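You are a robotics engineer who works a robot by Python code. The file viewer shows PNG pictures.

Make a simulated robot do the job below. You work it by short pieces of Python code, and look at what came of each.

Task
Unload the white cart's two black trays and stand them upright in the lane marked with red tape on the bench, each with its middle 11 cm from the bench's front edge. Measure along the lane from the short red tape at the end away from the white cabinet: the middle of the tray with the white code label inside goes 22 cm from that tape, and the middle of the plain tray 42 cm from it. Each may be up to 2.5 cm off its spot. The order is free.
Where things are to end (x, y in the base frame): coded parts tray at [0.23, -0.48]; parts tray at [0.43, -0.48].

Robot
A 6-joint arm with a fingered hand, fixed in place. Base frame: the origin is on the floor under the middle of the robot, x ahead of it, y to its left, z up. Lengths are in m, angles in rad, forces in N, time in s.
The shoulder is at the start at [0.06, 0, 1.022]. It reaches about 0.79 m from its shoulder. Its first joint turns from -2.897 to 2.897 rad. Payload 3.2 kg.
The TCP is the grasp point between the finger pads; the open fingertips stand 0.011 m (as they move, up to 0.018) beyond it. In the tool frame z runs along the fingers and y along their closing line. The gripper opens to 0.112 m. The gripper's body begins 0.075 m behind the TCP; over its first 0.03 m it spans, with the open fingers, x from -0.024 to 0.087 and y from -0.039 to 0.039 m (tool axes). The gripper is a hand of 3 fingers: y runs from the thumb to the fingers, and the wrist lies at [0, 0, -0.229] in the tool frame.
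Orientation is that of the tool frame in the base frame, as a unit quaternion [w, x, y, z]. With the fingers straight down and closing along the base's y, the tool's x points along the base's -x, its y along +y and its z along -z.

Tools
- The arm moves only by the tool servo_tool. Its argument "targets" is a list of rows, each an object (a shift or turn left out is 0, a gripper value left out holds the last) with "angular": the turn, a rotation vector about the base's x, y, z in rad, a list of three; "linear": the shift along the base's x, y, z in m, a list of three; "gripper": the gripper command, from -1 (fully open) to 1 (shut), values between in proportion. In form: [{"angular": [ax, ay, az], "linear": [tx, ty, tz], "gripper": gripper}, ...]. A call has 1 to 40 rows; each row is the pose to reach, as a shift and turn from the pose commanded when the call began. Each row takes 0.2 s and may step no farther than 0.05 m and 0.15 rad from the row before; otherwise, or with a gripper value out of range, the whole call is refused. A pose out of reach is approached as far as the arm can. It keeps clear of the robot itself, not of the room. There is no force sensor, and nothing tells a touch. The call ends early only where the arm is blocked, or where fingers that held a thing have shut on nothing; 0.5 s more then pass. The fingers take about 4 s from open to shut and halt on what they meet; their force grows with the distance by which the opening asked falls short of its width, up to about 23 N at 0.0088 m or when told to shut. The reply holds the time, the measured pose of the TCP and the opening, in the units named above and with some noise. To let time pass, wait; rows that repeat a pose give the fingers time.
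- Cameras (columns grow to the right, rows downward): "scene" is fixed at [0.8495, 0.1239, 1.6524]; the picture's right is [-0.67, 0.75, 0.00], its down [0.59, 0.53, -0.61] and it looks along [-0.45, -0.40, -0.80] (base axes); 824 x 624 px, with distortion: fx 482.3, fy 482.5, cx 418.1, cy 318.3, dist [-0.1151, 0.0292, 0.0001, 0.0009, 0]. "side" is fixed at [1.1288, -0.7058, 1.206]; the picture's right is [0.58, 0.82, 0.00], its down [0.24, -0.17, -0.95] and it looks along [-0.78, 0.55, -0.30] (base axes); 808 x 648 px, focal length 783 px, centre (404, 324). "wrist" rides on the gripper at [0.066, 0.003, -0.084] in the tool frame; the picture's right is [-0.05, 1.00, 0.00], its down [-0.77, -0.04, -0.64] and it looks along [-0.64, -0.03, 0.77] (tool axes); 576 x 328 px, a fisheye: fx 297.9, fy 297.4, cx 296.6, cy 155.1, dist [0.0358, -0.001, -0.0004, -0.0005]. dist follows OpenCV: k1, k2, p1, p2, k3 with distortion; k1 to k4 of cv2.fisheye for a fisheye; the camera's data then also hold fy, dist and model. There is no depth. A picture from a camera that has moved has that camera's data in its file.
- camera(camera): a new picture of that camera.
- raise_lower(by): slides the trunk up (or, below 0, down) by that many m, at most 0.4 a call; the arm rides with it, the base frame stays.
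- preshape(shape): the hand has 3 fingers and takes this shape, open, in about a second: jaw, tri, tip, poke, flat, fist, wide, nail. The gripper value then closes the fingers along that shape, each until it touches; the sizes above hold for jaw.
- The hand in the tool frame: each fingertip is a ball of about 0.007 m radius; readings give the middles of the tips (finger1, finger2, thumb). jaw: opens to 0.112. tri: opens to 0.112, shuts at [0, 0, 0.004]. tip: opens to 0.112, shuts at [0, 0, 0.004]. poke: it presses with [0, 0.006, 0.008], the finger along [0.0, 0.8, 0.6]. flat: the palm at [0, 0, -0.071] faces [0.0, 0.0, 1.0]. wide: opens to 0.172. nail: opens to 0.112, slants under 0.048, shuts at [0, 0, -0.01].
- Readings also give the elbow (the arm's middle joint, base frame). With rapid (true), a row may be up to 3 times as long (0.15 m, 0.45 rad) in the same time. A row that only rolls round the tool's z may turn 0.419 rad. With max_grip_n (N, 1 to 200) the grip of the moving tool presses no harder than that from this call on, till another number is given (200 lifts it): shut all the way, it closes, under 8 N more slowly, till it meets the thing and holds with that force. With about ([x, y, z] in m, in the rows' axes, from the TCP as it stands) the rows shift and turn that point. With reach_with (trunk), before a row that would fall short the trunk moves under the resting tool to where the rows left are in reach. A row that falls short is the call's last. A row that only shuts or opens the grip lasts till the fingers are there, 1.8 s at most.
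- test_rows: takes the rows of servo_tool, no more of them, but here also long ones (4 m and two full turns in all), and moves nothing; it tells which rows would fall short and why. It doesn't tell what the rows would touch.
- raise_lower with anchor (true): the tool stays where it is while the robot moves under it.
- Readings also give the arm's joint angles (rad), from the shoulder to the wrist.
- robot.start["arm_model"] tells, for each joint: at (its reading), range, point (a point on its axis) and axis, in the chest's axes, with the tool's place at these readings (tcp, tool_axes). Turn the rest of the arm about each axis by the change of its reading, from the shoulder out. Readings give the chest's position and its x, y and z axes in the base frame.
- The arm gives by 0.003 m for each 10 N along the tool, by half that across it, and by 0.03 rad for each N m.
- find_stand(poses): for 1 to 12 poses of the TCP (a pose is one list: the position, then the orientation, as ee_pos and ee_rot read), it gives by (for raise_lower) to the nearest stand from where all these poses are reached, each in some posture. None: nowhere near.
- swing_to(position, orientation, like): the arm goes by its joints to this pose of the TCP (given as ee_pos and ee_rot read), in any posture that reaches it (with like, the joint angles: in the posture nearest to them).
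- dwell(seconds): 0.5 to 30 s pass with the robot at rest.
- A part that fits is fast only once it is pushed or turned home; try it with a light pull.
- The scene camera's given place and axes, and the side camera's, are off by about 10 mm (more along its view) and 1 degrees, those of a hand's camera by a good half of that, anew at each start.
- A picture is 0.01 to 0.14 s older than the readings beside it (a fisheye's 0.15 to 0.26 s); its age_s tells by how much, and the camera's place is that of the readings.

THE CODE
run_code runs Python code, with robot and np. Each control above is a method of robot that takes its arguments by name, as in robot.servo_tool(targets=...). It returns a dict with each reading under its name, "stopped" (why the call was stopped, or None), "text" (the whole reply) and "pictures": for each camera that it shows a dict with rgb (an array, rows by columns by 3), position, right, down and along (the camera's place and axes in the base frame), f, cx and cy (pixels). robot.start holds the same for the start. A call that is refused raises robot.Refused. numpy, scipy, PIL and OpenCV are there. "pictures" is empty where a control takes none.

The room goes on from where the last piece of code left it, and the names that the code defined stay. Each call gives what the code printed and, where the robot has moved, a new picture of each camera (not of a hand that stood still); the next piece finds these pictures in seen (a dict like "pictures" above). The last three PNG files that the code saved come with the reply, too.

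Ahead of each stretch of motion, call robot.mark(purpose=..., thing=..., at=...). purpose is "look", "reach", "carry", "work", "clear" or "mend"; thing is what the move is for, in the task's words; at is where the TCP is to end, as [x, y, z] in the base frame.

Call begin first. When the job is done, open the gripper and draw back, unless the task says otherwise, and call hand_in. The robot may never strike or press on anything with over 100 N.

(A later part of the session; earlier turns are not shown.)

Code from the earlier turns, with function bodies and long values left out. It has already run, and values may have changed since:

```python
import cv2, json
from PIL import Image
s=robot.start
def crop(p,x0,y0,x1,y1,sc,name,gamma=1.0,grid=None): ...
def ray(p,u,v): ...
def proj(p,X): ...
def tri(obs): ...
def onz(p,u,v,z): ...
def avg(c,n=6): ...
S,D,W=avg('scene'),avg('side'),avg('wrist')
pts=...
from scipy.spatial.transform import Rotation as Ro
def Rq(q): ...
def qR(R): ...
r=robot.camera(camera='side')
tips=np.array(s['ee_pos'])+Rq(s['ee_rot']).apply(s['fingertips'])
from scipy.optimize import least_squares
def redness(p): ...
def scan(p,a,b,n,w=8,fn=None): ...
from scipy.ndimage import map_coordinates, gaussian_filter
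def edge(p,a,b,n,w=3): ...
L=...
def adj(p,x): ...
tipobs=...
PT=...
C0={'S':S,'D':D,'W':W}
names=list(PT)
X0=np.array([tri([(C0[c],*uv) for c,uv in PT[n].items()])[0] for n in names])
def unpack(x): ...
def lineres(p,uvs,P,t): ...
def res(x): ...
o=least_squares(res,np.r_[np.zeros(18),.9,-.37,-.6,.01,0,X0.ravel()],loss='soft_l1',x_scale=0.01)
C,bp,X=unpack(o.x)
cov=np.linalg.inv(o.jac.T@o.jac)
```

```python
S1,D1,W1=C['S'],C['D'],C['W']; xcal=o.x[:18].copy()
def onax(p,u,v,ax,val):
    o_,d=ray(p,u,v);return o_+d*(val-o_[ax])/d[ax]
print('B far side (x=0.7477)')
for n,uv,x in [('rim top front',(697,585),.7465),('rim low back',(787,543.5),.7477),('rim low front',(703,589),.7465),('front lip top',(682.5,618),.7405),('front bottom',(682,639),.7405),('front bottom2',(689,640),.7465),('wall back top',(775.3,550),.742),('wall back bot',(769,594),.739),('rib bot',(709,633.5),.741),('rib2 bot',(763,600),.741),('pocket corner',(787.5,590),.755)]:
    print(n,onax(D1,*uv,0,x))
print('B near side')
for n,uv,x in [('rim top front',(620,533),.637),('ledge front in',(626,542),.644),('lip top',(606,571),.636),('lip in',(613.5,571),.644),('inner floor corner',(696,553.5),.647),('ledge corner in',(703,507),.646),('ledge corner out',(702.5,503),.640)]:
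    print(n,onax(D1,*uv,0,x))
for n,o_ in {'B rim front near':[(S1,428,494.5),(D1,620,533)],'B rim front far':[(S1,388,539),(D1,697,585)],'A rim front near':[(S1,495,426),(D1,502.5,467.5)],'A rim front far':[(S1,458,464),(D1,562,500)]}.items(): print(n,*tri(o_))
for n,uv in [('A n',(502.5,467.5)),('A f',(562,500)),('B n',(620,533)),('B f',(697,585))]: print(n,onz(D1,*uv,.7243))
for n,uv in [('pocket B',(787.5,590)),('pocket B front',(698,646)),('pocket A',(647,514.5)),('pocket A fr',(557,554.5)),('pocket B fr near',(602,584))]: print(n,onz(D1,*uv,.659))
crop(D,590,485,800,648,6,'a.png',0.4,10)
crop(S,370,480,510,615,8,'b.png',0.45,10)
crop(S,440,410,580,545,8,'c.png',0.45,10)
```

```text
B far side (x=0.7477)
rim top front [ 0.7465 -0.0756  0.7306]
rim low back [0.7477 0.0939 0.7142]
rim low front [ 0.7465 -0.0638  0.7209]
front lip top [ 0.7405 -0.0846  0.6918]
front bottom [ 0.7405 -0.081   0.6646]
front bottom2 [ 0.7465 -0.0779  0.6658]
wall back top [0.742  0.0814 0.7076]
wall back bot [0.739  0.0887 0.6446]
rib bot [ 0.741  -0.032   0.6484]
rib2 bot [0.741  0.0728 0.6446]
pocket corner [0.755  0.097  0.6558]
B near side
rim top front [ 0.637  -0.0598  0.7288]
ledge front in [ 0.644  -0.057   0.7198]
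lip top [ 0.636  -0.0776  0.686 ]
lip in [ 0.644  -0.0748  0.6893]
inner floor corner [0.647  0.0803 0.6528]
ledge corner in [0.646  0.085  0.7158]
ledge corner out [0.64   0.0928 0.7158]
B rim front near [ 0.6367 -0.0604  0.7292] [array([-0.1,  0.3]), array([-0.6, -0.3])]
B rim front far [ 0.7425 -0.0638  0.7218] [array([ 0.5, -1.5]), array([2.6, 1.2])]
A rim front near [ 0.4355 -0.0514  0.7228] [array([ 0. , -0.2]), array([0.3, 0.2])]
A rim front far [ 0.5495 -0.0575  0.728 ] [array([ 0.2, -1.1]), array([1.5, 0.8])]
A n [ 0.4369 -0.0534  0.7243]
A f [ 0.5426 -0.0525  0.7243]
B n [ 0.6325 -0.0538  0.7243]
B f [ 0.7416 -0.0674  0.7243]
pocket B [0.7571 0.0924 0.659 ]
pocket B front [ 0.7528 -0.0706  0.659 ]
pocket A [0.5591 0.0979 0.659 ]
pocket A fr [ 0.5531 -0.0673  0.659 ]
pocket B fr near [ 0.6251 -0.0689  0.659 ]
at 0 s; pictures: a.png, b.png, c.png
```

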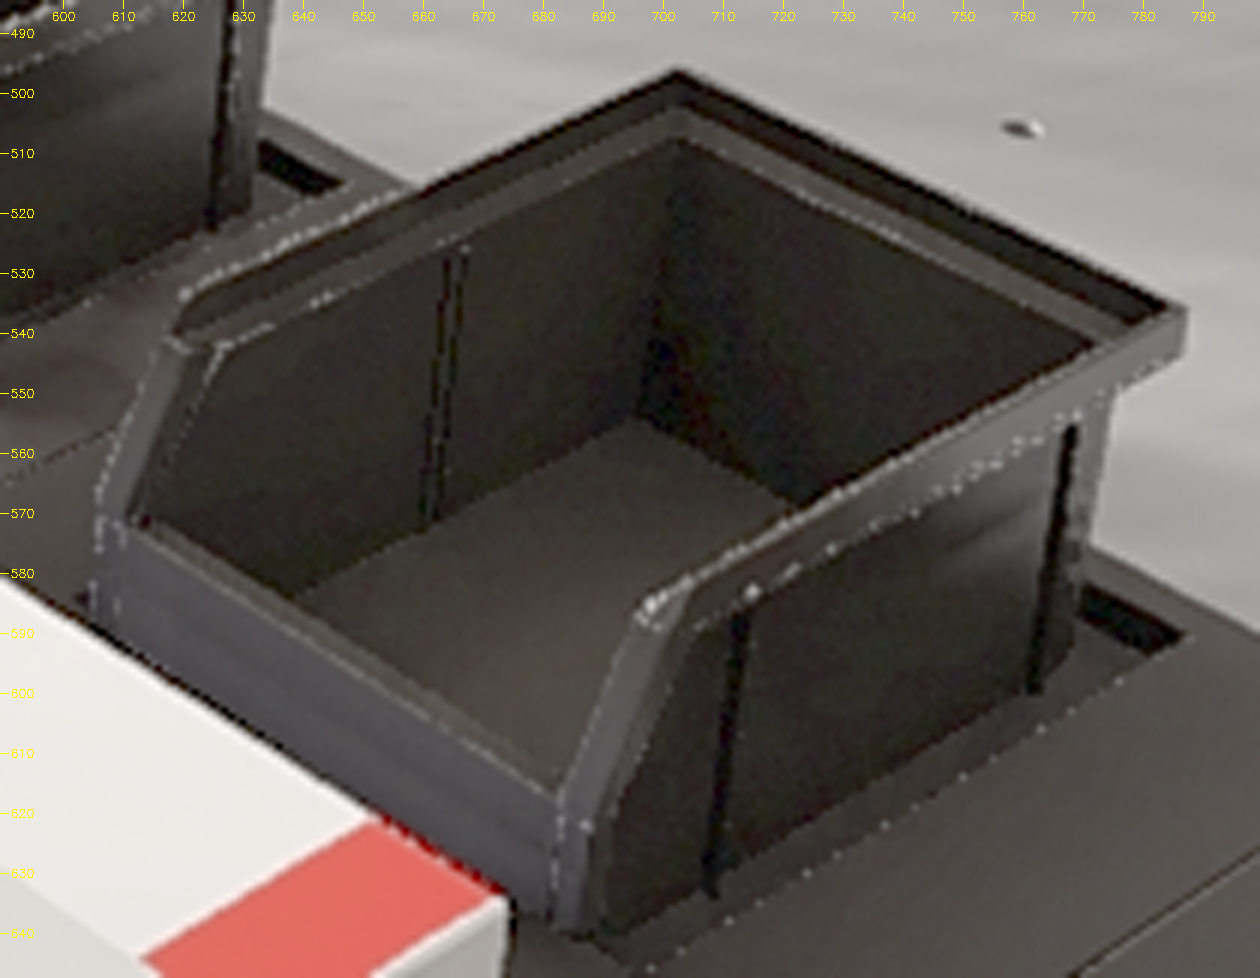

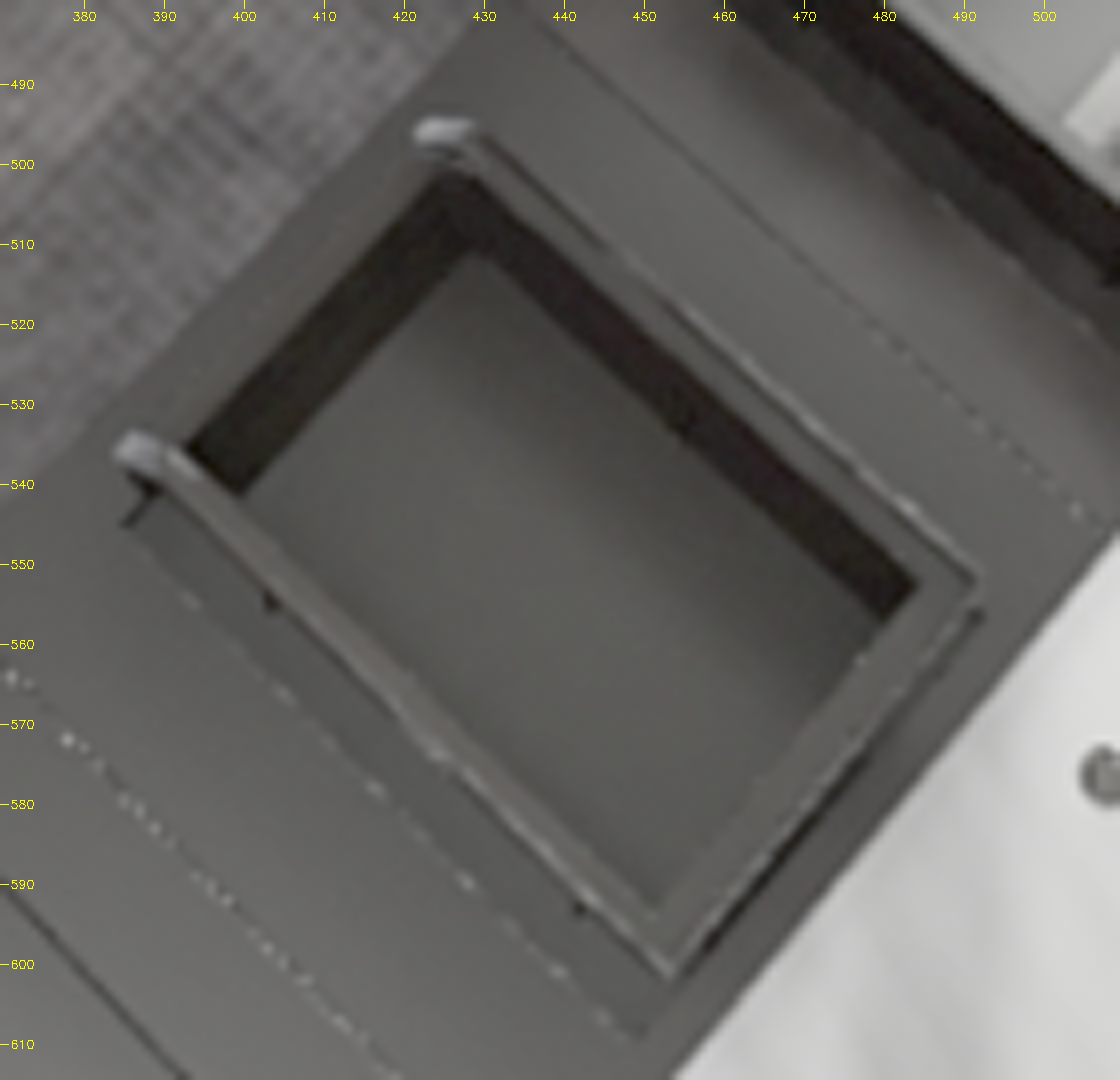

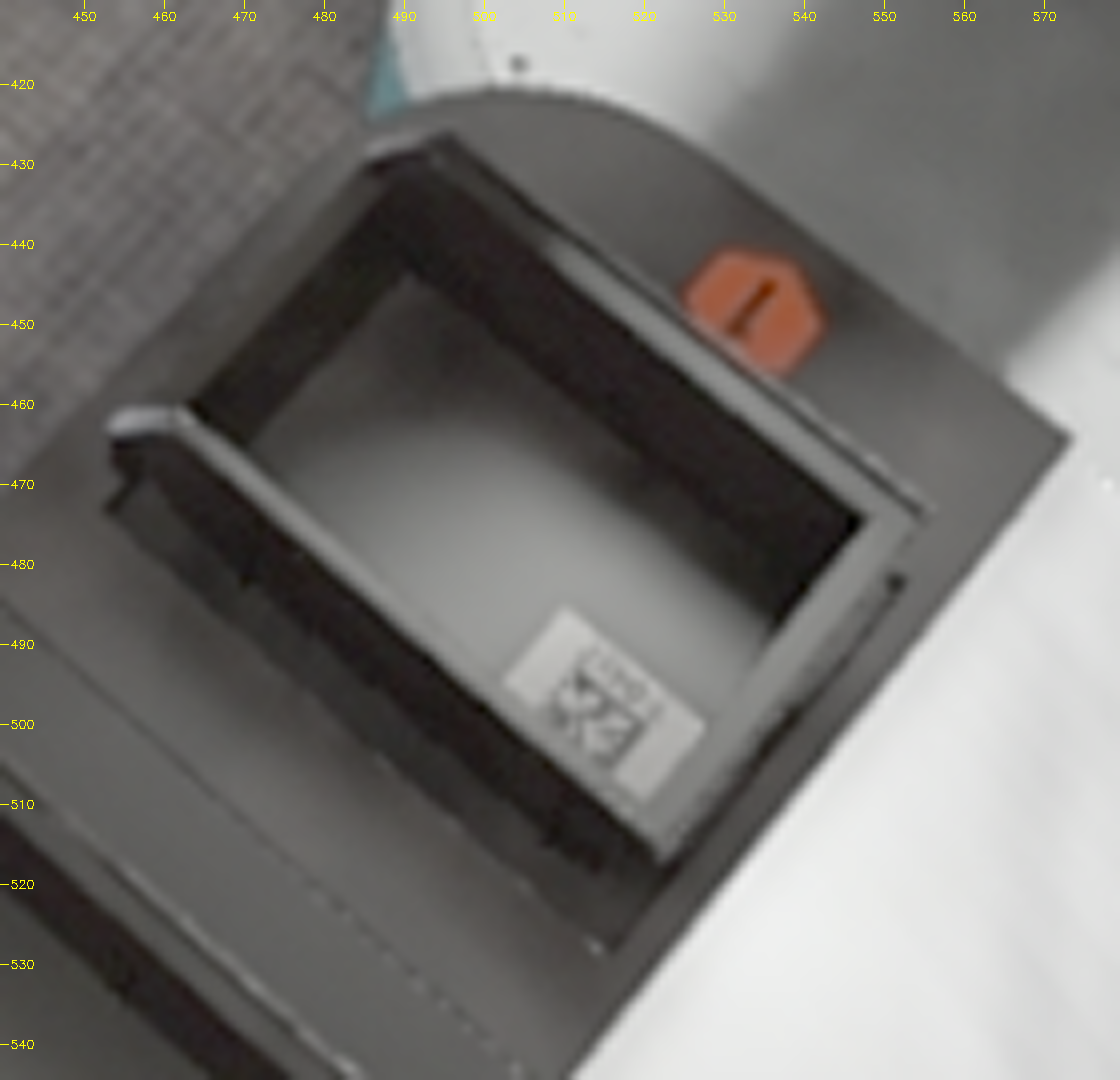

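```python
from scipy.spatial.transform import Slerp
from scipy.interpolate import BSpline
R0=Ro.from_matrix(np.diag([-1.,1,-1]))
def ori(yaw,gam,beta): return Ro.from_euler('z',yaw)*Ro.from_euler('y',-np.radians(gam))*Ro.from_euler('x',-np.radians(beta))*Ro.from_euler('z',np.pi/2)*R0
cmd={'p':np.array([0.2975,-0.1678,1.160]),'R':Rq(s['ee_rot']),'g':-1.}
def plan(ctrl,R1=None,g1=None,vmax=0.04,rspan=(0,1),gspan=(0,1),start=None,nmin=3):
    st=start or cmd
    P=np.array([st['p']]+[np.array(c,float) for c in ctrl]);k=min(3,len(P)-1)
    kn=np.r_[np.zeros(k),np.linspace(0,1,len(P)-k+1),np.ones(k)]
    Q=BSpline(kn,P,k)(np.linspace(0,1,500));sl=np.r_[0,np.cumsum(np.linalg.norm(np.diff(Q,axis=0),axis=1))]
    R1=st['R'] if R1 is None else R1; rv=(R1*st['R'].inv()).as_rotvec(); g1=st['g'] if g1 is None else g1
    sm=lambda a,sp:np.clip((a-sp[0])/(sp[1]-sp[0]),0,1)
    for n in range(nmin,41):
        t=(np.arange(n)+.5)/n; v=np.minimum(1,np.minimum(t/0.25,(1-t)/0.3)); v=np.sin(v*np.pi/2); a=np.cumsum(v)/v.sum()
        pp=np.stack([np.interp(a*sl[-1],sl,Q[:,i]) for i in range(3)],1)
        ra=sm(a,rspan); ra=0.5*ra+0.5*(3*ra**2-2*ra**3)
        if np.diff(np.r_[0,a]).max()*sl[-1]<=vmax and np.diff(np.r_[0,ra]).max()*np.linalg.norm(rv)<=0.135: break
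    return [{'linear':(pp[i]-st['p']).tolist(),'angular':(rv*ra[i]).tolist(),'gripper':float(st['g']+(g1-st['g'])*sm(a[i],gspan))} for i in range(n)]
def go(rows,**kw):
    r=robot.servo_tool(targets=rows,**kw);l=rows[-1]
    cmd['p']=cmd['p']+np.array(l.get('linear',[0,0,0]));cmd['R']=Ro.from_rotvec(l.get('angular',[0,0,0]))*cmd['R'];cmd['g']=l.get('gripper',cmd['g'])
    print(r['text']);print('stopped',r['stopped'],'err',np.array(r['ee_pos'])-cmd['p'],(Rq(r['ee_rot'])*cmd['R'].inv()).as_rotvec())
    return r
yawC=-0.026
RG=ori(yawC,11,13); RP=ori(0,11,13)
gA=np.array([0.4455,0.020,0.700]); gB=np.array([0.643,0.015,0.700])
pA=np.array([0.184,-0.476,0.968]); pB=np.array([0.384,-0.476,0.968])
up=np.array([0,0,1.])
for n,p,R in [('gA',gA,RG),('gB',gB,RG),('gBup',gB+.07*up,RG),('pA',pA+.04*up,RP),('pB',pB+.03*up,RP),('pB5',pB+.03*up,ori(0,4,13))]:
    w=p+R.apply([0,0,-.229]); print(n,np.linalg.norm(w-[.06,0,1.022]),robot.find_stand(poses=[list(p)+qR(R)])['text'])
preA=gA+np.array([-0.004,0.004,0.075])
rows=plan([[0.37,-0.05,1.05],preA+[-0.01,0,0.12],preA],RG,0.0,rspan=(0,0.9),gspan=(0,0.9))
print(len(rows),robot.test_rows(targets=rows)['text'])
```

```text
gA 0.3666078409379604 by: 0.0
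gB 0.5556045655830035 by: None
gBup 0.5469742242005605 by: None
pA 0.4783892862591731 by: 0.0
pB 0.5453673475848996 by: None
pB5 0.5610326951706431 by: None
20 would fall short: row 9, 10, 11, 12, 13, 14, 15, 16, 17, 18, 19, 20 (row 9: joint 4 at its end (1 is at the shoulder); short by 0.03 m and 0.14 rad; another posture of the arm reaches the last pose; with reach_with the robot looks for a place from which the rows are in reach)
fingertips at the last pose, as now bent (base frame): [[0.381, 0.014, 0.761], [0.382, 0.034, 0.757], [0.504, 0.021, 0.784]]
at 0 s; pictures: scene, wrist, side
```

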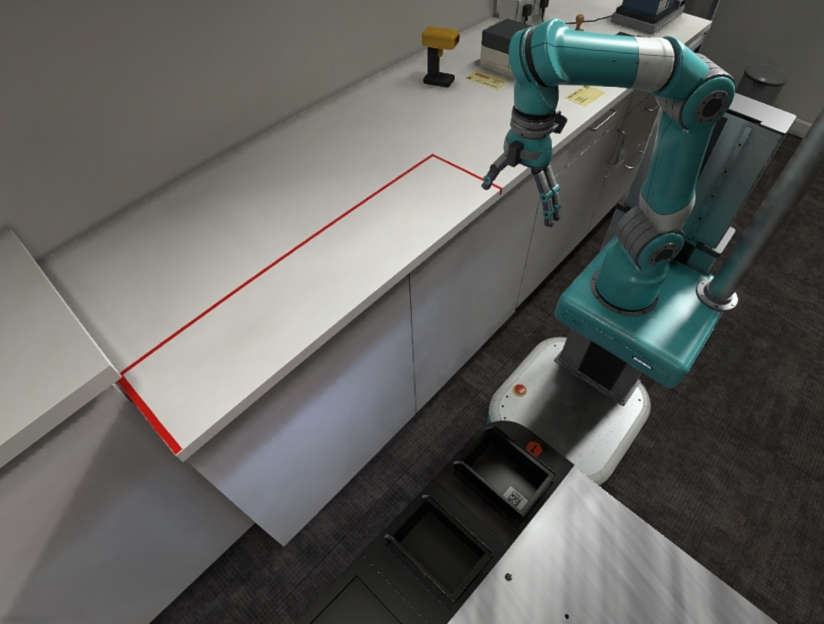

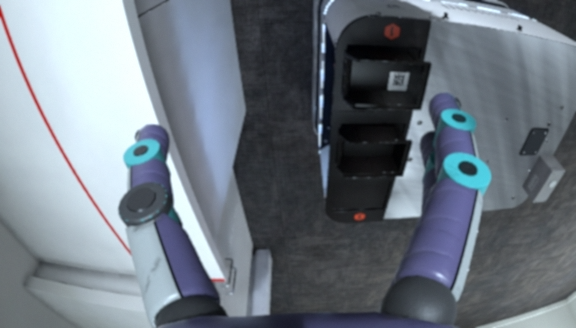

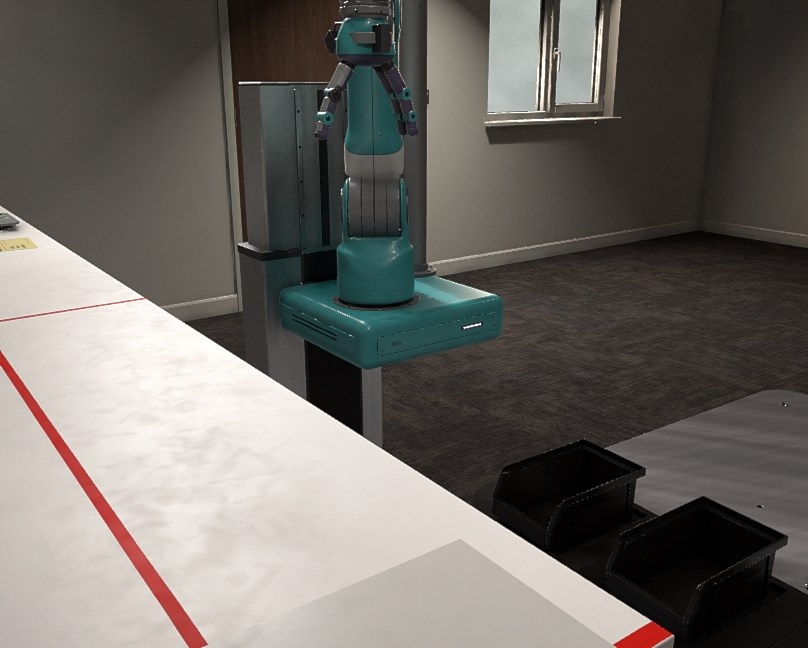

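```python
M=s['arm_model'];qat=np.array(M['at']);lim=np.array(M['range']);AX=np.array(M['axis']);PTS=np.array(M['point'])
Rt=Ro.from_matrix(np.array(M['tool_axes']).T)
def fk(q,ch=1.0207,full=False):
    R=Ro.identity();t=np.zeros(3);js=[]
    for i in range(7):
        js.append(R.apply(PTS[i])+t+[0,0,ch])
        if i==2: continue
        Ri=Ro.from_rotvec(AX[i]/np.linalg.norm(AX[i])*(q[i]-qat[i]))
        t=t+R.apply(PTS[i]-Ri.apply(PTS[i]));R=R*Ri
    out=(R.apply(M['tcp'])+t+[0,0,ch],R*Rt)
    return out+(js,) if full else out
idx=[0,1,3,4,5,6]
def ik(p,R,q0,ch=1.0207):
    def f(x):
        q=np.zeros(7);q[idx]=x;P,Q=fk(q,ch);return np.r_[P-p,0.3*(Q*R.inv()).as_rotvec(),1e-4*(x-np.array(q0)[idx])]
    o=least_squares(f,np.array(q0)[idx],method='lm');q=np.zeros(7);q[idx]=o.x;return q,np.linalg.norm(o.fun[:6])
def track(rows,q0,st=None,ch=1.0207,show=True):
    st=st or cmd;q=np.array(q0);Q=[]
    for r_ in rows:
        p=st['p']+r_['linear'];q,e=ik(p,Ro.from_rotvec(r_['angular'])*st['R'],q,ch);Q.append(q)
        if show: print(p.round(3),q.round(2),round(e,4),'LIM' if ((q<lim[:,0]-1e-6)|(q>lim[:,1]+1e-6)).any() else '')
    return np.array(Q)
Q=track(rows,qat)
for n,p,yw in [('gB',gB,yawC),('pB',pB+.03*up,0)]:
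  for gam in (5,10,15,20,25):
    print(n,gam,[(b,round(np.linalg.norm((p+ori(yw,gam,b).apply([0,0,-.229])-[.06,0,1.022])[:2]),3),robot.find_stand(poses=[list(p)+qR(ori(yw,gam,b))])['by']) for b in (0,10,20,30)])
```

```text
[ 0.299 -0.165  1.157] [ 0.6   0.01  0.    1.43 -2.42 -2.11  1.69] 0.0 
[ 0.305 -0.156  1.149] [ 0.56 -0.    0.    1.47 -2.46 -2.06  1.67] 0.0 
[ 0.313 -0.143  1.135] [ 0.5  -0.02  0.    1.54 -2.51 -1.97  1.63] 0.0 
[ 0.323 -0.127  1.118] [ 0.42 -0.02  0.    1.61 -2.58 -1.87  1.58] 0.0 
[ 0.335 -0.11   1.098] [ 0.34 -0.02  0.    1.69 -2.66 -1.75  1.52] 0.0 
[ 0.346 -0.093  1.077] [ 0.26 -0.01  0.    1.76 -2.73 -1.64  1.45] 0.0 
[ 0.357 -0.077  1.055] [ 0.18  0.01  0.    1.82 -2.8  -1.52  1.37] 0.0 
[ 0.367 -0.062  1.033] [ 0.11  0.04  0.    1.88 -2.88 -1.41  1.29] 0.0 LIM
[ 0.378 -0.048  1.009] [ 0.04  0.08  0.    1.92 -2.95 -1.29  1.21] 0.0 LIM
[ 0.387 -0.035  0.985] [-0.02  0.12  0.    1.97 -3.03 -1.17  1.13] 0.0 LIM
[ 0.397 -0.023  0.961] [-0.07  0.17  0.    2.   -3.11 -1.06  1.06] 0.0 LIM
[ 0.406 -0.012  0.935] [-0.11  0.24  0.    2.03 -3.19 -0.95  0.99] 0.0 LIM
[ 0.414 -0.002  0.909] [-0.15  0.3   0.    2.06 -3.28 -0.83  0.95] 0.0 LIM
[0.422 0.007 0.883] [-0.17  0.38  0.    2.07 -3.38 -0.73  0.92] 0.0 LIM
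[0.428 0.014 0.856] [-0.2   0.46  0.    2.08 -3.49 -0.63  0.92] 0.0 LIM
[0.434 0.019 0.83 ] [-0.21  0.54  0.    2.08 -3.61 -0.55  0.96] 0.0 LIM
[0.438 0.022 0.807] [-0.22  0.61  0.    2.07 -3.71 -0.49  1.02] 0.0 LIM
[0.44  0.024 0.79 ] [-0.22  0.66  0.    2.05 -3.78 -0.46  1.08] 0.0 LIM
[0.441 0.024 0.779] [-0.22  0.7   0.    2.05 -3.83 -0.43  1.13] 0.0 LIM
[0.442 0.024 0.775] [-0.22  0.71  0.    2.04 -3.85 -0.43  1.14] 0.0 LIM
gB 5 [(0, np.float64(0.563), None), (10, np.float64(0.567), None), (20, np.float64(0.574), None), (30, np.float64(0.583), None)]
gB 10 [(0, np.float64(0.543), None), (10, np.float64(0.548), None), (20, np.float64(0.556), None), (30, np.float64(0.567), None)]
gB 15 [(0, np.float64(0.524), -0.1), (10, np.float64(0.529), None), (20, np.float64(0.538), None), (30, np.float64(0.55), None)]
gB 20 [(0, np.float64(0.505), -0.2), (10, np.float64(0.51), -0.1), (20, np.float64(0.52), -0.1), (30, np.float64(0.535), None)]
gB 25 [(0, np.float64(0.487), 0.0), (10, np.float64(0.492), -0.1), (20, np.float64(0.503), -0.1), (30, np.float64(0.519), -0.1)]
pB 5 [(0, np.float64(0.565), None), (10, np.float64(0.532), None), (20, np.float64(0.501), None), (30, np.float64(0.474), 0.0)]
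pB 10 [(0, np.float64(0.554), None), (10, np.float64(0.521), None), (20, np.float64(0.49), 0.0), (30, np.float64(0.463), 0.0)]
pB 15 [(0, np.float64(0.545), None), (10, np.float64(0.511), None), (20, np.float64(0.48), 0.0), (30, np.float64(0.453), 0.0)]
pB 20 [(0, np.float64(0.536), None), (10, np.float64(0.501), None), (20, np.float64(0.47), 0.0), (30, np.float64(0.443), 0.0)]
pB 25 [(0, np.float64(0.527), None), (10, np.float64(0.493), 0.0), (20, np.float64(0.461), 0.0), (30, np.float64(0.434), 0.0)]
at 0 s; pictures: scene, wrist, side
```

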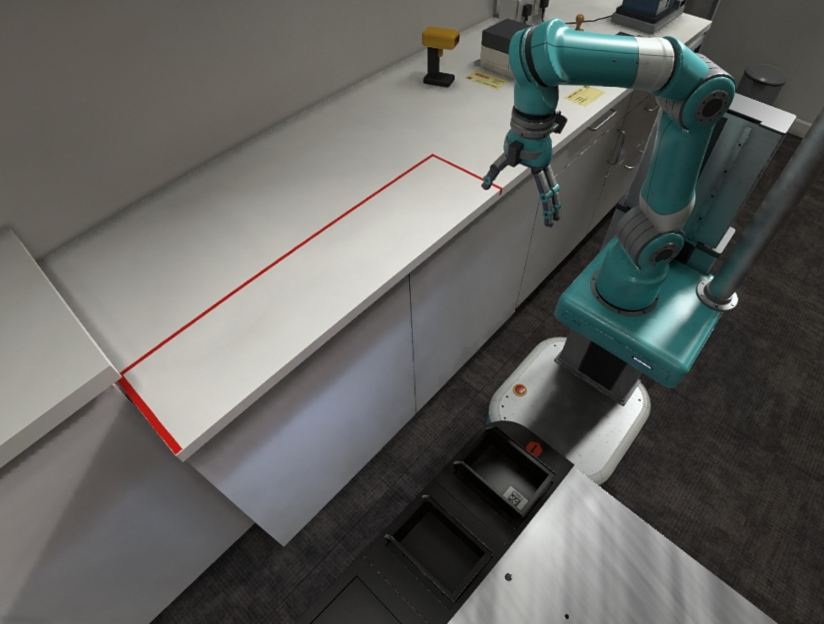

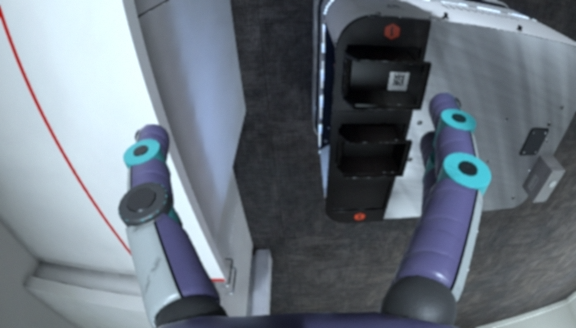

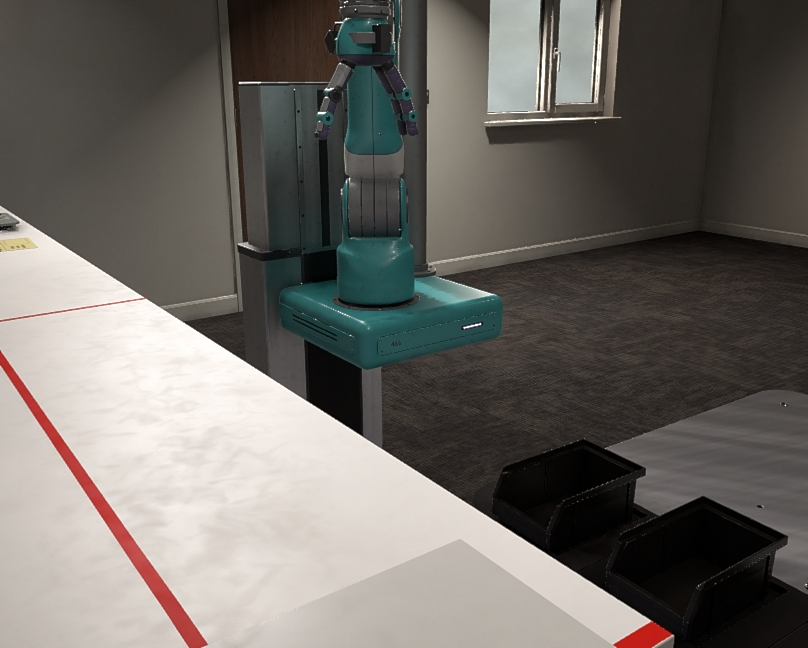

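```python
def row_to(p,R,st=None):
    st=st or cmd; return {'linear':(np.array(p)-st['p']).tolist(),'angular':(R*st['R'].inv()).as_rotvec().tolist()}
for gam,b in[(15,15),(15,13),(11,13),(8,13),(5,13),(5,10)]:
    p=pB+.03*up;R=ori(0,gam,b)
    print(gam,b,round(np.linalg.norm(p+R.apply([0,0,-.229])-[.06,0,1.0207]),4),robot.test_rows(targets=[row_to(p,R)])['text'].split('\n')[0])
for gam,b in[(18,13),(15,13),(13,13),(11,13),(9,13)]:
    p=gB;R=ori(yawC,gam,b)
    print(gam,b,round(np.linalg.norm(p+R.apply([0,0,-.229])-[.06,0,1.0207]),4),robot.test_rows(targets=[row_to(p,R)])['text'].split('\n')[0])
flip=Ro.from_euler('z',np.pi)
for fl in (0,1):
  print('flip',fl)
  for n,p,R in[('preA',preA,ori(yawC,11,13)),('preA0',preA,ori(yawC,8,0)),('gA',gA,ori(yawC,11,13)),('gA0',gA,ori(yawC,8,0)),('pA',pA,ori(0,11,13)),('pA0',pA,ori(0,8,0)),('gB',gB,ori(yawC,14,13)),('pB',pB,ori(0,12,13))]:
    R=R*flip if fl else R
    q,e=ik(p,R,[0 if n[0:2]!='pA' and n[0:2]!='pB' else 1,.8,0,1.4,-.5,1,0]);q=(q+np.pi)%(2*np.pi)-np.pi;print(n,q.round(2),round(e,4))
```

```text
15 15 0.5304 every row is in reach
15 13 0.5369 every row is in reach
11 13 0.5458 every row is in reach
8 13 0.5526 every row is in reach
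5 13 0.5593 every row is in reach
5 10 0.569 would fall short: row 1 (row 1: the arm is stretched; short by 0.011 m and 0.052 rad; the last pose is in reach with the trunk moved by 0.05 m; with reach_with the robot looks for a place from which the rows are in reach)
18 13 0.5311 would fall short: row 1 (row 1: joint 4 at its end (1 is at the shoulder); short by 0.42 m and 1.082 rad; another posture of the arm reaches the last pose; with reach_with the robot looks for a place from which the rows are in reach)
15 13 0.5413 would fall short: row 1 (row 1: joint 4 at its end (1 is at the shoulder); short by 0.409 m and 1.03 rad; another posture of the arm reaches the last pose; with reach_with the robot looks for a place from which the rows are in reach)
13 13 0.5483 would fall short: row 1 (row 1: joint 4 at its end (1 is at the shoulder); short by 0.408 m and 1.03 rad; another posture of the arm reaches the last pose; with reach_with the robot looks for a place from which the rows are in reach)
11 13 0.5554 would fall short: row 1 (row 1: joint 4 at its end (1 is at the shoulder); short by 0.396 m and 1.012 rad; the last pose is in reach with the trunk moved by -0.15 m; with reach_with the robot looks for a place from which the rows are in reach)
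9 13 0.5626 would fall short: row 1 (row 1: joint 4 at its end (1 is at the shoulder); short by 0.393 m and 1.012 rad; another posture of the arm reaches the last pose; with reach_with the robot looks for a place from which the rows are in reach)
flip 0
preA [-0.22  0.71  0.    2.04 -0.93  0.43 -2.21] 0.0
preA0 [-0.07  0.69  0.    2.04 -0.13  0.32 -3.08] 0.0
gA [-0.21  0.95  0.    1.97 -1.32  0.32 -1.76] 0.0
gA0 [-0.06  0.93  0.    1.97 -0.14  0.13 -2.98] 0.0
pA [ 1.38  0.53  0.    1.45 -0.11  1.07  1.4 ] 0.0
pA0 [ 1.38  0.73  0.    1.06 -0.33  1.58  1.26] 0.0
gB [-0.13  1.42  0.    0.73 -0.61  0.95 -2.99] 0.0
pB [ 0.99  0.85  0.    0.88 -0.32  1.32  1.79] 0.0
flip 1
preA [-0.22  0.71  0.    2.04 -0.93  0.43  0.93] 0.0
preA0 [-0.07  0.69  0.    2.04 -0.13  0.32  0.06] 0.0
gA [-0.21  0.95  0.    1.97 -1.32  0.32  1.39] 0.0
gA0 [-0.06  0.93  0.    1.97 -0.14  0.13  0.16] 0.0
pA [ 1.38  0.53  0.    1.45 -0.11  1.07 -1.74] 0.0
pA0 [ 1.38  0.73  0.    1.06 -0.33  1.58 -1.88] 0.0
gB [-0.13  1.42  0.    0.73 -0.61  0.95  0.15] 0.0
pB [ 0.99  0.85  0.    0.87 -0.32  1.32 -1.35] 0.0
at 0 s; pictures: scene, wrist, side
```

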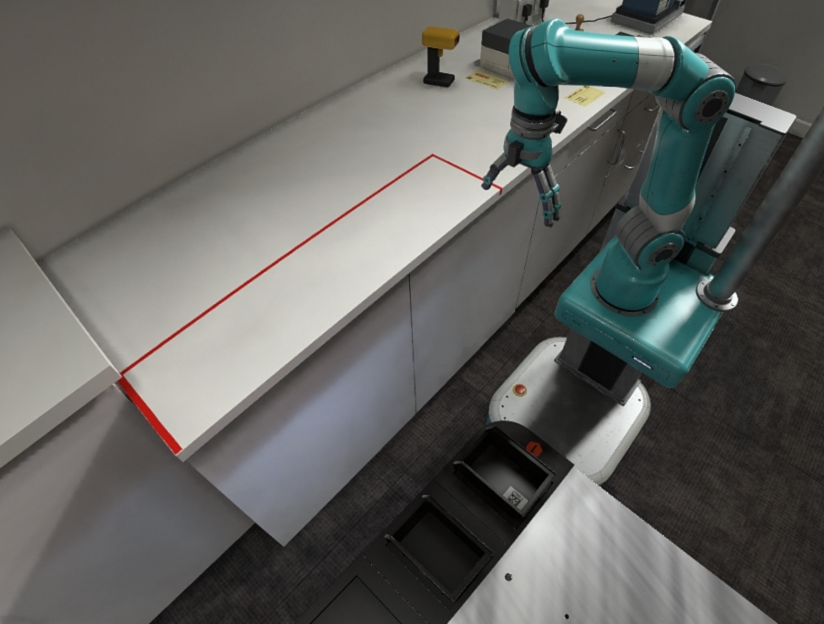

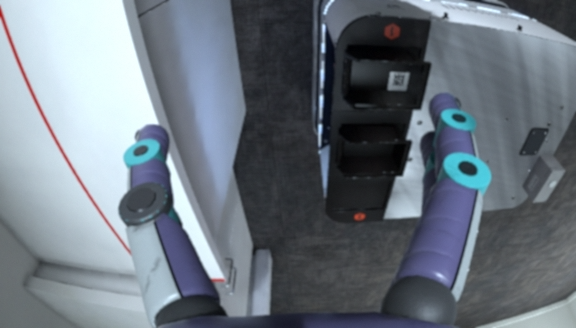

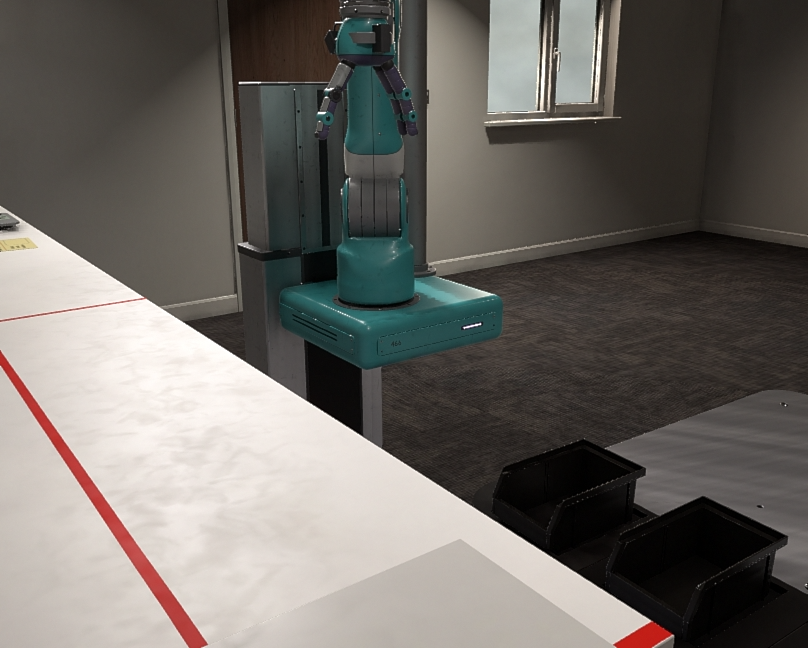

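```python
def ori2(yaw,gam,beta): return ori(yaw,gam,beta)*flip
RGA=ori2(yawC,10,12)
preA=gA+np.array([-0.008,0.008,0.10])
qA,e=ik(preA,RGA,[-.2,.7,0,2,-.9,.43,.9]);print(qA,e)
for t in np.linspace(0,1,11):
    p,R=fk(qat+(qA-qat)*t);print(round(t,1),p,R.apply([0,0,1]).round(2),R.apply([0,1,0]).round(2))
st={'p':gA,'R':RGA,'g':1}
rows=plan([gA+[0,0,.12],[0.42,-0.02,1.03],[0.33,-0.25,1.06],pA+[0,0,.11],pA+[0,0,.03]],ori2(0,10,12),start=st)
Q=track(rows,qA,st)
```

```text
[-0.2219  0.6316  0.      2.05   -0.7643  0.4845  0.7275] 3.909010623549341e-08
0.0 [ 0.2972 -0.1681  1.1595] [ 0. -0. -1.] [-0.  1. -0.]
0.1 [ 0.3771 -0.1075  1.135 ] [ 0.2   0.23 -0.95] [-0.06  0.97  0.22]
0.2 [ 0.4453 -0.0489  1.1256] [ 0.36  0.42 -0.83] [-0.09  0.9   0.42]
0.3 [ 0.5034 -0.0025  1.122 ] [ 0.5   0.54 -0.68] [-0.07  0.81  0.59]
0.4 [0.5522 0.0275 1.1129] [ 0.62  0.56 -0.55] [0.01 0.7  0.72]
0.5 [0.5898 0.0418 1.0892] [ 0.72  0.5  -0.48] [0.14 0.58 0.8 ]
0.6 [0.6112 0.0445 1.0461] [ 0.78  0.38 -0.5 ] [0.31 0.47 0.83]
0.7 [0.6099 0.0408 0.9857] [ 0.77  0.23 -0.6 ] [0.51 0.35 0.78]
0.8 [0.5805 0.035  0.9162] [ 0.66  0.07 -0.75] [0.72 0.23 0.66]
0.9 [0.5217 0.0301 0.8499] [ 0.46 -0.09 -0.89] [0.89 0.11 0.45]
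1.0 [0.4375 0.028  0.8   ] [ 0.16 -0.21 -0.96] [ 0.98 -0.03  0.17]
[0.445 0.02  0.704] [-0.19  0.93  0.    1.96 -1.19  0.31  1.24] 0.0 
[0.445 0.02  0.718] [-0.19  0.89  0.    1.98 -1.11  0.33  1.15] 0.0 
[0.445 0.019 0.739] [-0.19  0.82  0.    2.   -1.    0.36  1.02] 0.0 
[0.444 0.018 0.767] [-0.19  0.74  0.    2.02 -0.87  0.41  0.85] 0.0 
[0.442 0.015 0.8  ] [-0.18  0.63  0.    2.04 -0.76  0.48  0.68] 0.0 
[0.439 0.01  0.837] [-0.17  0.53  0.    2.05 -0.67  0.57  0.52] 0.0 
[0.435 0.002 0.874] [-0.15  0.42  0.    2.05 -0.61  0.68  0.37] 0.0 
[ 0.43  -0.009  0.911] [-0.12  0.32  0.    2.03 -0.58  0.79  0.23] 0.0 
[ 0.422 -0.024  0.946] [-0.07  0.23  0.    2.01 -0.56  0.9   0.09] 0.0 
[ 0.413 -0.044  0.977] [-0.01  0.14  0.    1.99 -0.55  1.01 -0.05] 0.0 
[ 0.402 -0.07   1.004] [ 0.07  0.08  0.    1.97 -0.54  1.09 -0.2 ] 0.0 
[ 0.389 -0.101  1.023] [ 0.18  0.03  0.    1.95 -0.53  1.14 -0.35] 0.0 
[ 0.374 -0.134  1.037] [ 0.3  -0.01  0.    1.93 -0.5   1.17 -0.51] 0.0 
[ 0.359 -0.168  1.046] [ 0.43 -0.02  0.    1.91 -0.47  1.18 -0.66] 0.0 
[ 0.342 -0.202  1.052] [ 0.56 -0.02  0.    1.89 -0.43  1.19 -0.82] 0.0 
[ 0.325 -0.237  1.056] [ 0.69  0.    0.    1.85 -0.39  1.2  -0.97] 0.0 
[ 0.307 -0.271  1.06 ] [ 0.82  0.03  0.    1.8  -0.36  1.22 -1.12] 0.0 
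[ 0.288 -0.304  1.063] [ 0.93  0.08  0.    1.73 -0.33  1.24 -1.26] 0.0 
[ 0.269 -0.338  1.065] [ 1.04  0.14  0.    1.65 -0.31  1.28 -1.39] 0.0 
[ 0.249 -0.371  1.065] [ 1.13  0.21  0.    1.56 -0.29  1.31 -1.5 ] 0.0 
[ 0.23  -0.402  1.063] [ 1.21  0.28  0.    1.46 -0.28  1.35 -1.6 ] 0.0 
[ 0.213 -0.43   1.057] [ 1.28  0.36  0.    1.37 -0.28  1.37 -1.68] 0.0 
[ 0.198 -0.453  1.045] [ 1.33  0.43  0.    1.3  -0.26  1.37 -1.74] 0.0 
[ 0.189 -0.468  1.029] [ 1.36  0.48  0.    1.28 -0.24  1.34 -1.76] 0.0 
[ 0.185 -0.475  1.013] [ 1.37  0.51  0.    1.3  -0.22  1.29 -1.76] 0.0 
[ 0.184 -0.476  1.002] [ 1.37  0.52  0.    1.33 -0.2   1.24 -1.76] 0.0 
[ 0.184 -0.476  0.998] [ 1.37  0.52  0.    1.34 -0.19  1.23 -1.75] 0.0
at 0 s; pictures: none, as the robot has not moved
```

```python
robot.mark(purpose='reach',thing='coded parts tray',at=gA.tolist())
try:
    r=robot.swing_to(position=preA.tolist(),orientation=qR(RGA),like=qA.tolist())
    cmd['p']=preA.copy();cmd['R']=RGA
    print(r['text'],r['stopped'],np.array(r['ee_pos'])-cmd['p'],(Rq(r['ee_rot'])*cmd['R'].inv()).as_rotvec())
except robot.Refused as e: print('refused',e)
```

```text
t: 3.0
ee_pos: [0.4382, 0.0285, 0.7998]
ee_rot: [0.134, 0.717, 0.684, -0.014]
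width: 0.1115
shape: jaw
fingertips: [[0.0104, 0.062, 0.0052], [-0.0095, 0.062, 0.0053], [-0.0005, -0.0641, 0.0035]]
joint angles: [-0.222, 0.637, 0.0, 2.047, -0.763, 0.482, 0.731]
elbow: [0.255, 0.0468, 1.2413]
trunk travel left (down, up): [-0.505, 0.085]
chest position: [-0.0009, 0.0013, 1.0207]
chest axes: [[1.0, 0.0, 0.0], [0.0, 1.0, 0.0], [0.0, 0.0, 1.0]] None [ 0.0007  0.0005 -0.0002] [ 0.0015  0.0006 -0.0027]
at 3 s; pictures: scene, wrist, side
```

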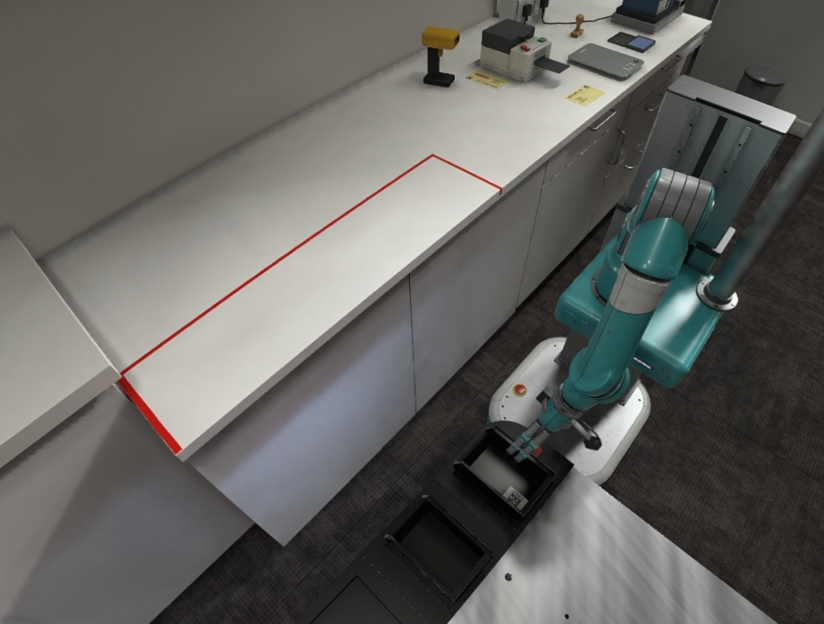

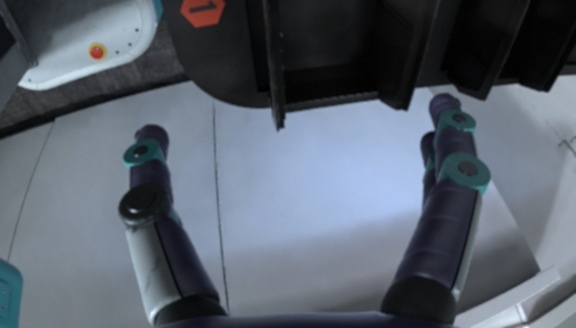

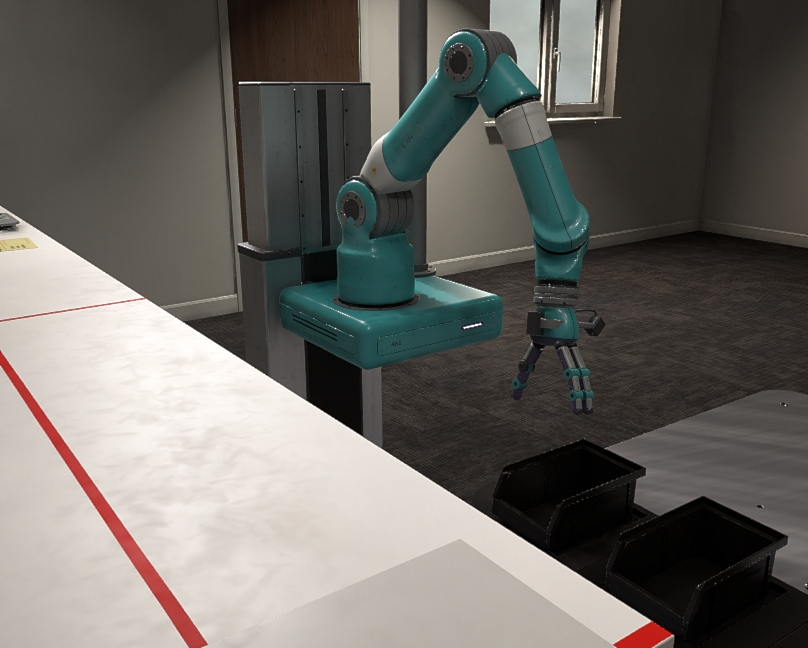

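```python
Rs=Rq(s['ee_rot'])
def wcal(p,Rtool):
    x=xcal[12:18].copy(); x[3:]=(Rtool*Rs.inv()).apply(x[3:]); return adj(p,x)
def look(r,n=4):
    return adj(avg('scene',n),xcal[0:6]),adj(avg('side',n),xcal[6:12]),wcal(avg('wrist',n),Rq(r['ee_rot']))
def traymodel(c,R):
    w=.055;L_=.083;h=.075
    ls=[[(-w,-.069,h),(-w,L_,h),(w,L_,h),(w,-.069,h)],[(-.047,-.08,0),(-.047,.072,0),(.047,.072,0),(.047,-.08,0),(-.047,-.08,0)],[(-w,-.069,h),(-w,-.085,.032),(w,-.085,.032),(w,-.069,h)]]
    return [np.array(c)+R.apply(np.vstack([np.linspace(a,b,12) for a,b in zip(l[:-1],l[1:])])) for l in ls]
def over(p,box,sc,name,lines=(),pts=(),gamma=.5,grid=20):
    crop(p,*box,sc,name,gamma,grid);im=np.array(Image.open(name))
    for l in lines:
        uv=((proj(p,l)-box[:2]+.5)*sc).astype(np.int32);cv2.polylines(im,[uv],False,(0,255,0),1)
    for P in pts:
        uv=((proj(p,P)[0]-box[:2]+.5)*sc).astype(int);cv2.circle(im,tuple(int(a) for a in uv),3,(255,0,0),-1)
    Image.fromarray(im).save(name)
def tipsof(r): return np.array(r['ee_pos'])+Rq(r['ee_rot']).apply(r['fingertips'])
S2,D2,W2=look(r);r2=r
RC=Ro.from_euler('z',yawC)
cA=np.array([.493,.016,.6493]);cB=np.array([.6907,.0106,.6493])
ls=traymodel(cA,RC)+traymodel(cB,RC)
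over(W2,(160,0,576,200),3,'a.png',ls,tipsof(r))
over(D2,(470,340,808,648),3,'b.png',ls,tipsof(r))
over(S2,(370,390,620,620),4,'c.png',ls,tipsof(r))
```

```text
at 3 s; pictures: a.png, b.png, c.png
```

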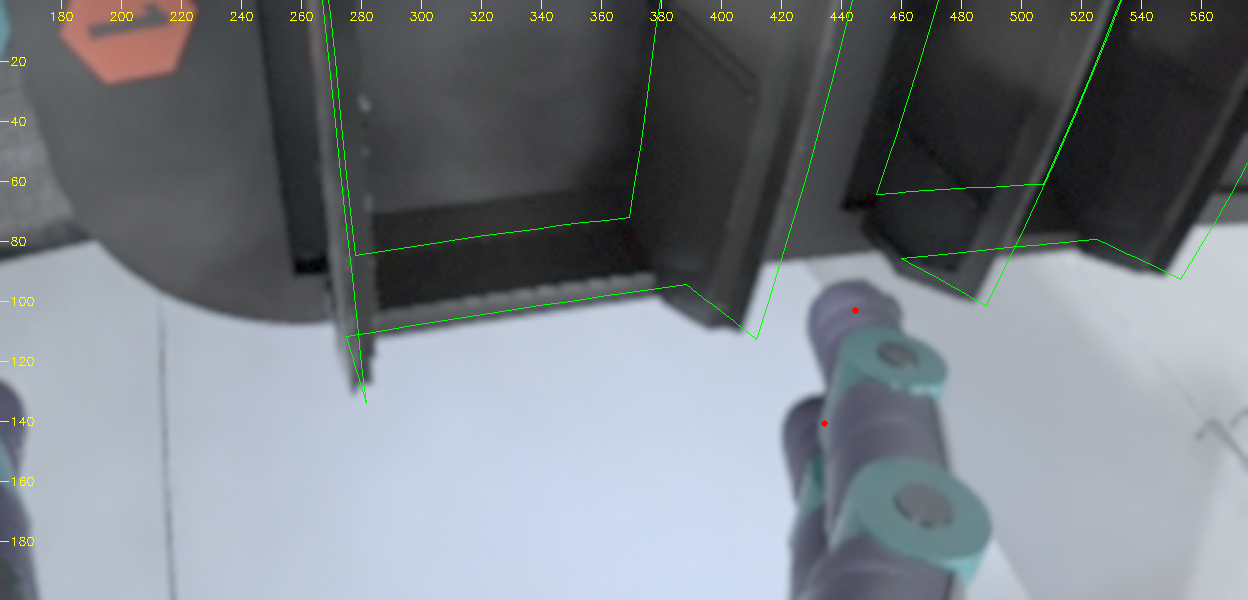

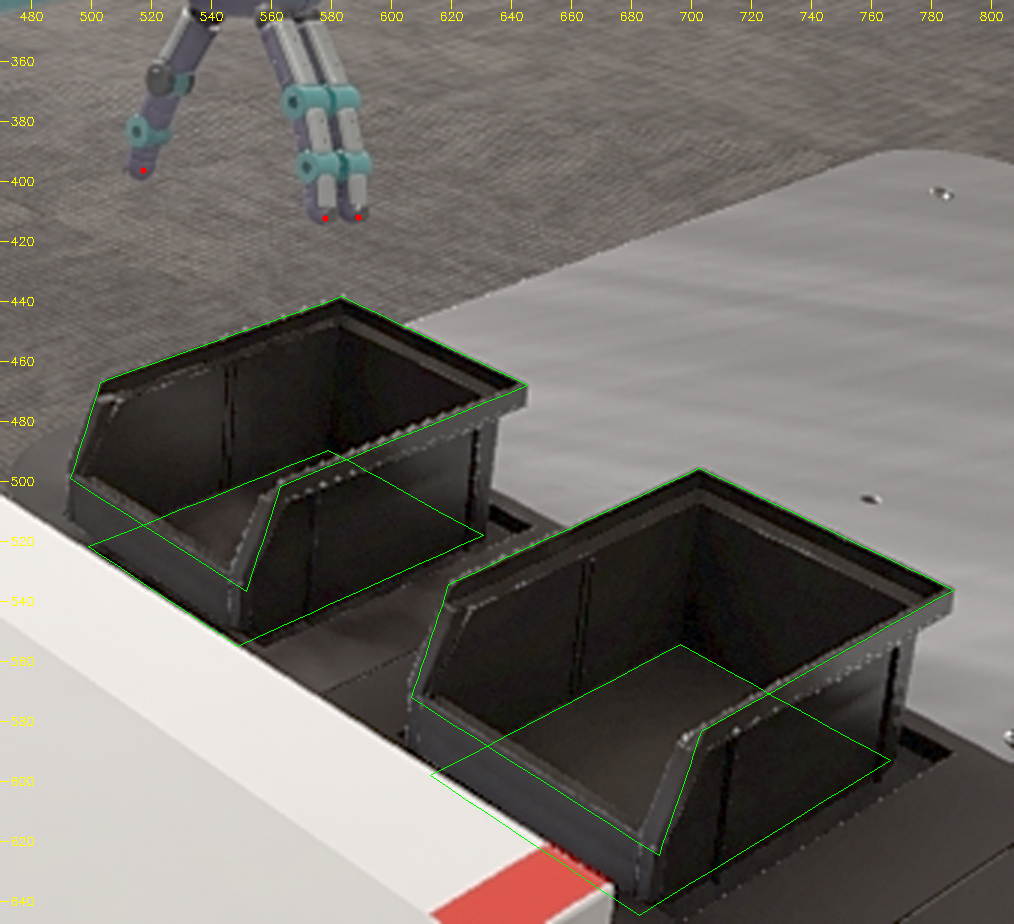

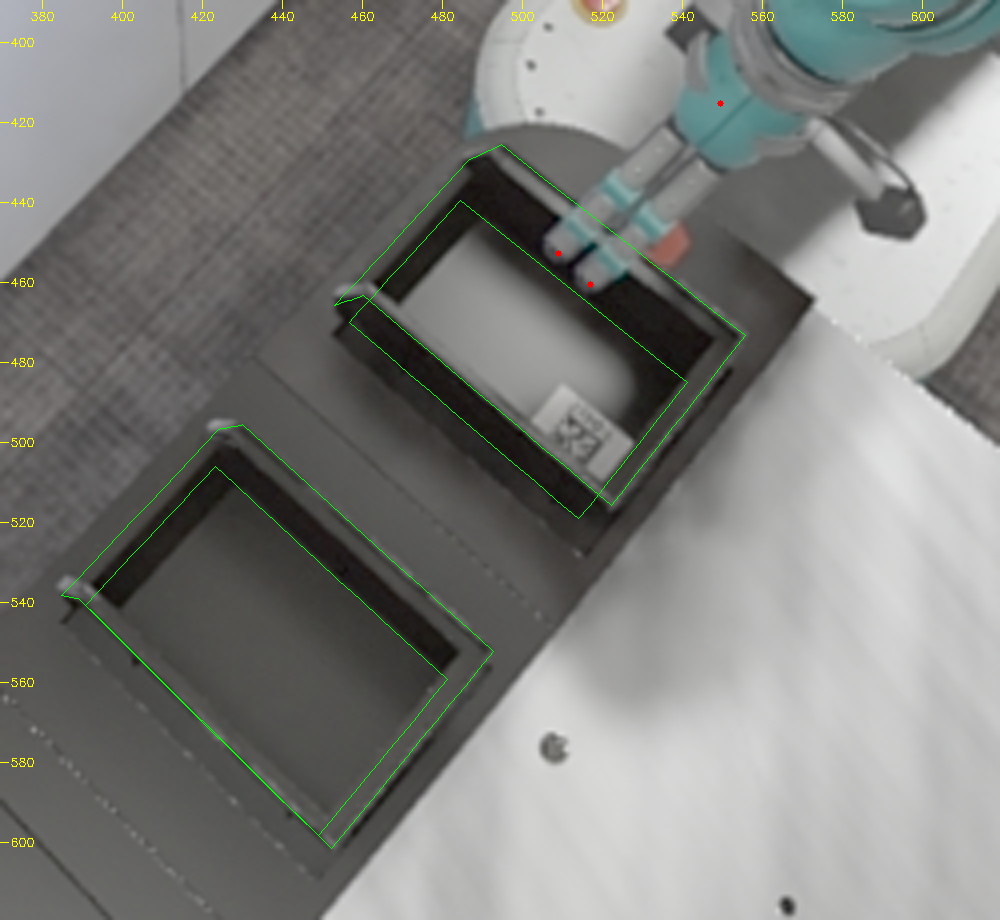

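```python
gA=np.array([0.4435,0.020,0.700])
rows=plan([gA+[0,0,.05],gA],None,0.3,vmax=0.016)
print(len(rows),robot.test_rows(targets=rows)['text'])
robot.mark(purpose='reach',thing='coded parts tray',at=gA.tolist())
r=go(rows)
S3,D3,W3=look(r)
over(W3,(100,0,500,328),3,'a.png',ls,tipsof(r))
over(D3,(470,360,680,570),5,'b.png',(),tipsof(r))
```

```text
8 every row is in reach
fingertips at the last pose, as now bent (base frame): [[0.506, 0.027, 0.704], [0.505, 0.008, 0.708], [0.381, 0.021, 0.685]]
t: 5.1
ee_pos: [0.4422, 0.0209, 0.6994]
ee_rot: [0.134, 0.717, 0.684, -0.014]
width: 0.0427
shape: jaw
fingertips: [[0.0109, 0.027, 0.0039], [-0.0102, 0.0273, 0.0038], [0.0, -0.0296, 0.004]]
joint angles: [-0.197, 0.946, 0.0, 1.965, -1.239, 0.304, 1.3]
elbow: [0.3108, 0.0516, 1.1693]
joints allow a turn about the tool's z of: [1.745, -4.363]
trunk travel left (down, up): [-0.505, 0.085]
chest position: [-0.001, 0.0014, 1.0207]
chest axes: [[1.0, 0.0, 0.0001], [0.0, 1.0, -0.0001], [-0.0001, 0.0001, 1.0]]
stopped None err [-0.0013  0.0009 -0.0006] [ 0.0015  0.0006 -0.0027]
at 5 s; pictures: scene, wrist, side, a.png, b.png
```

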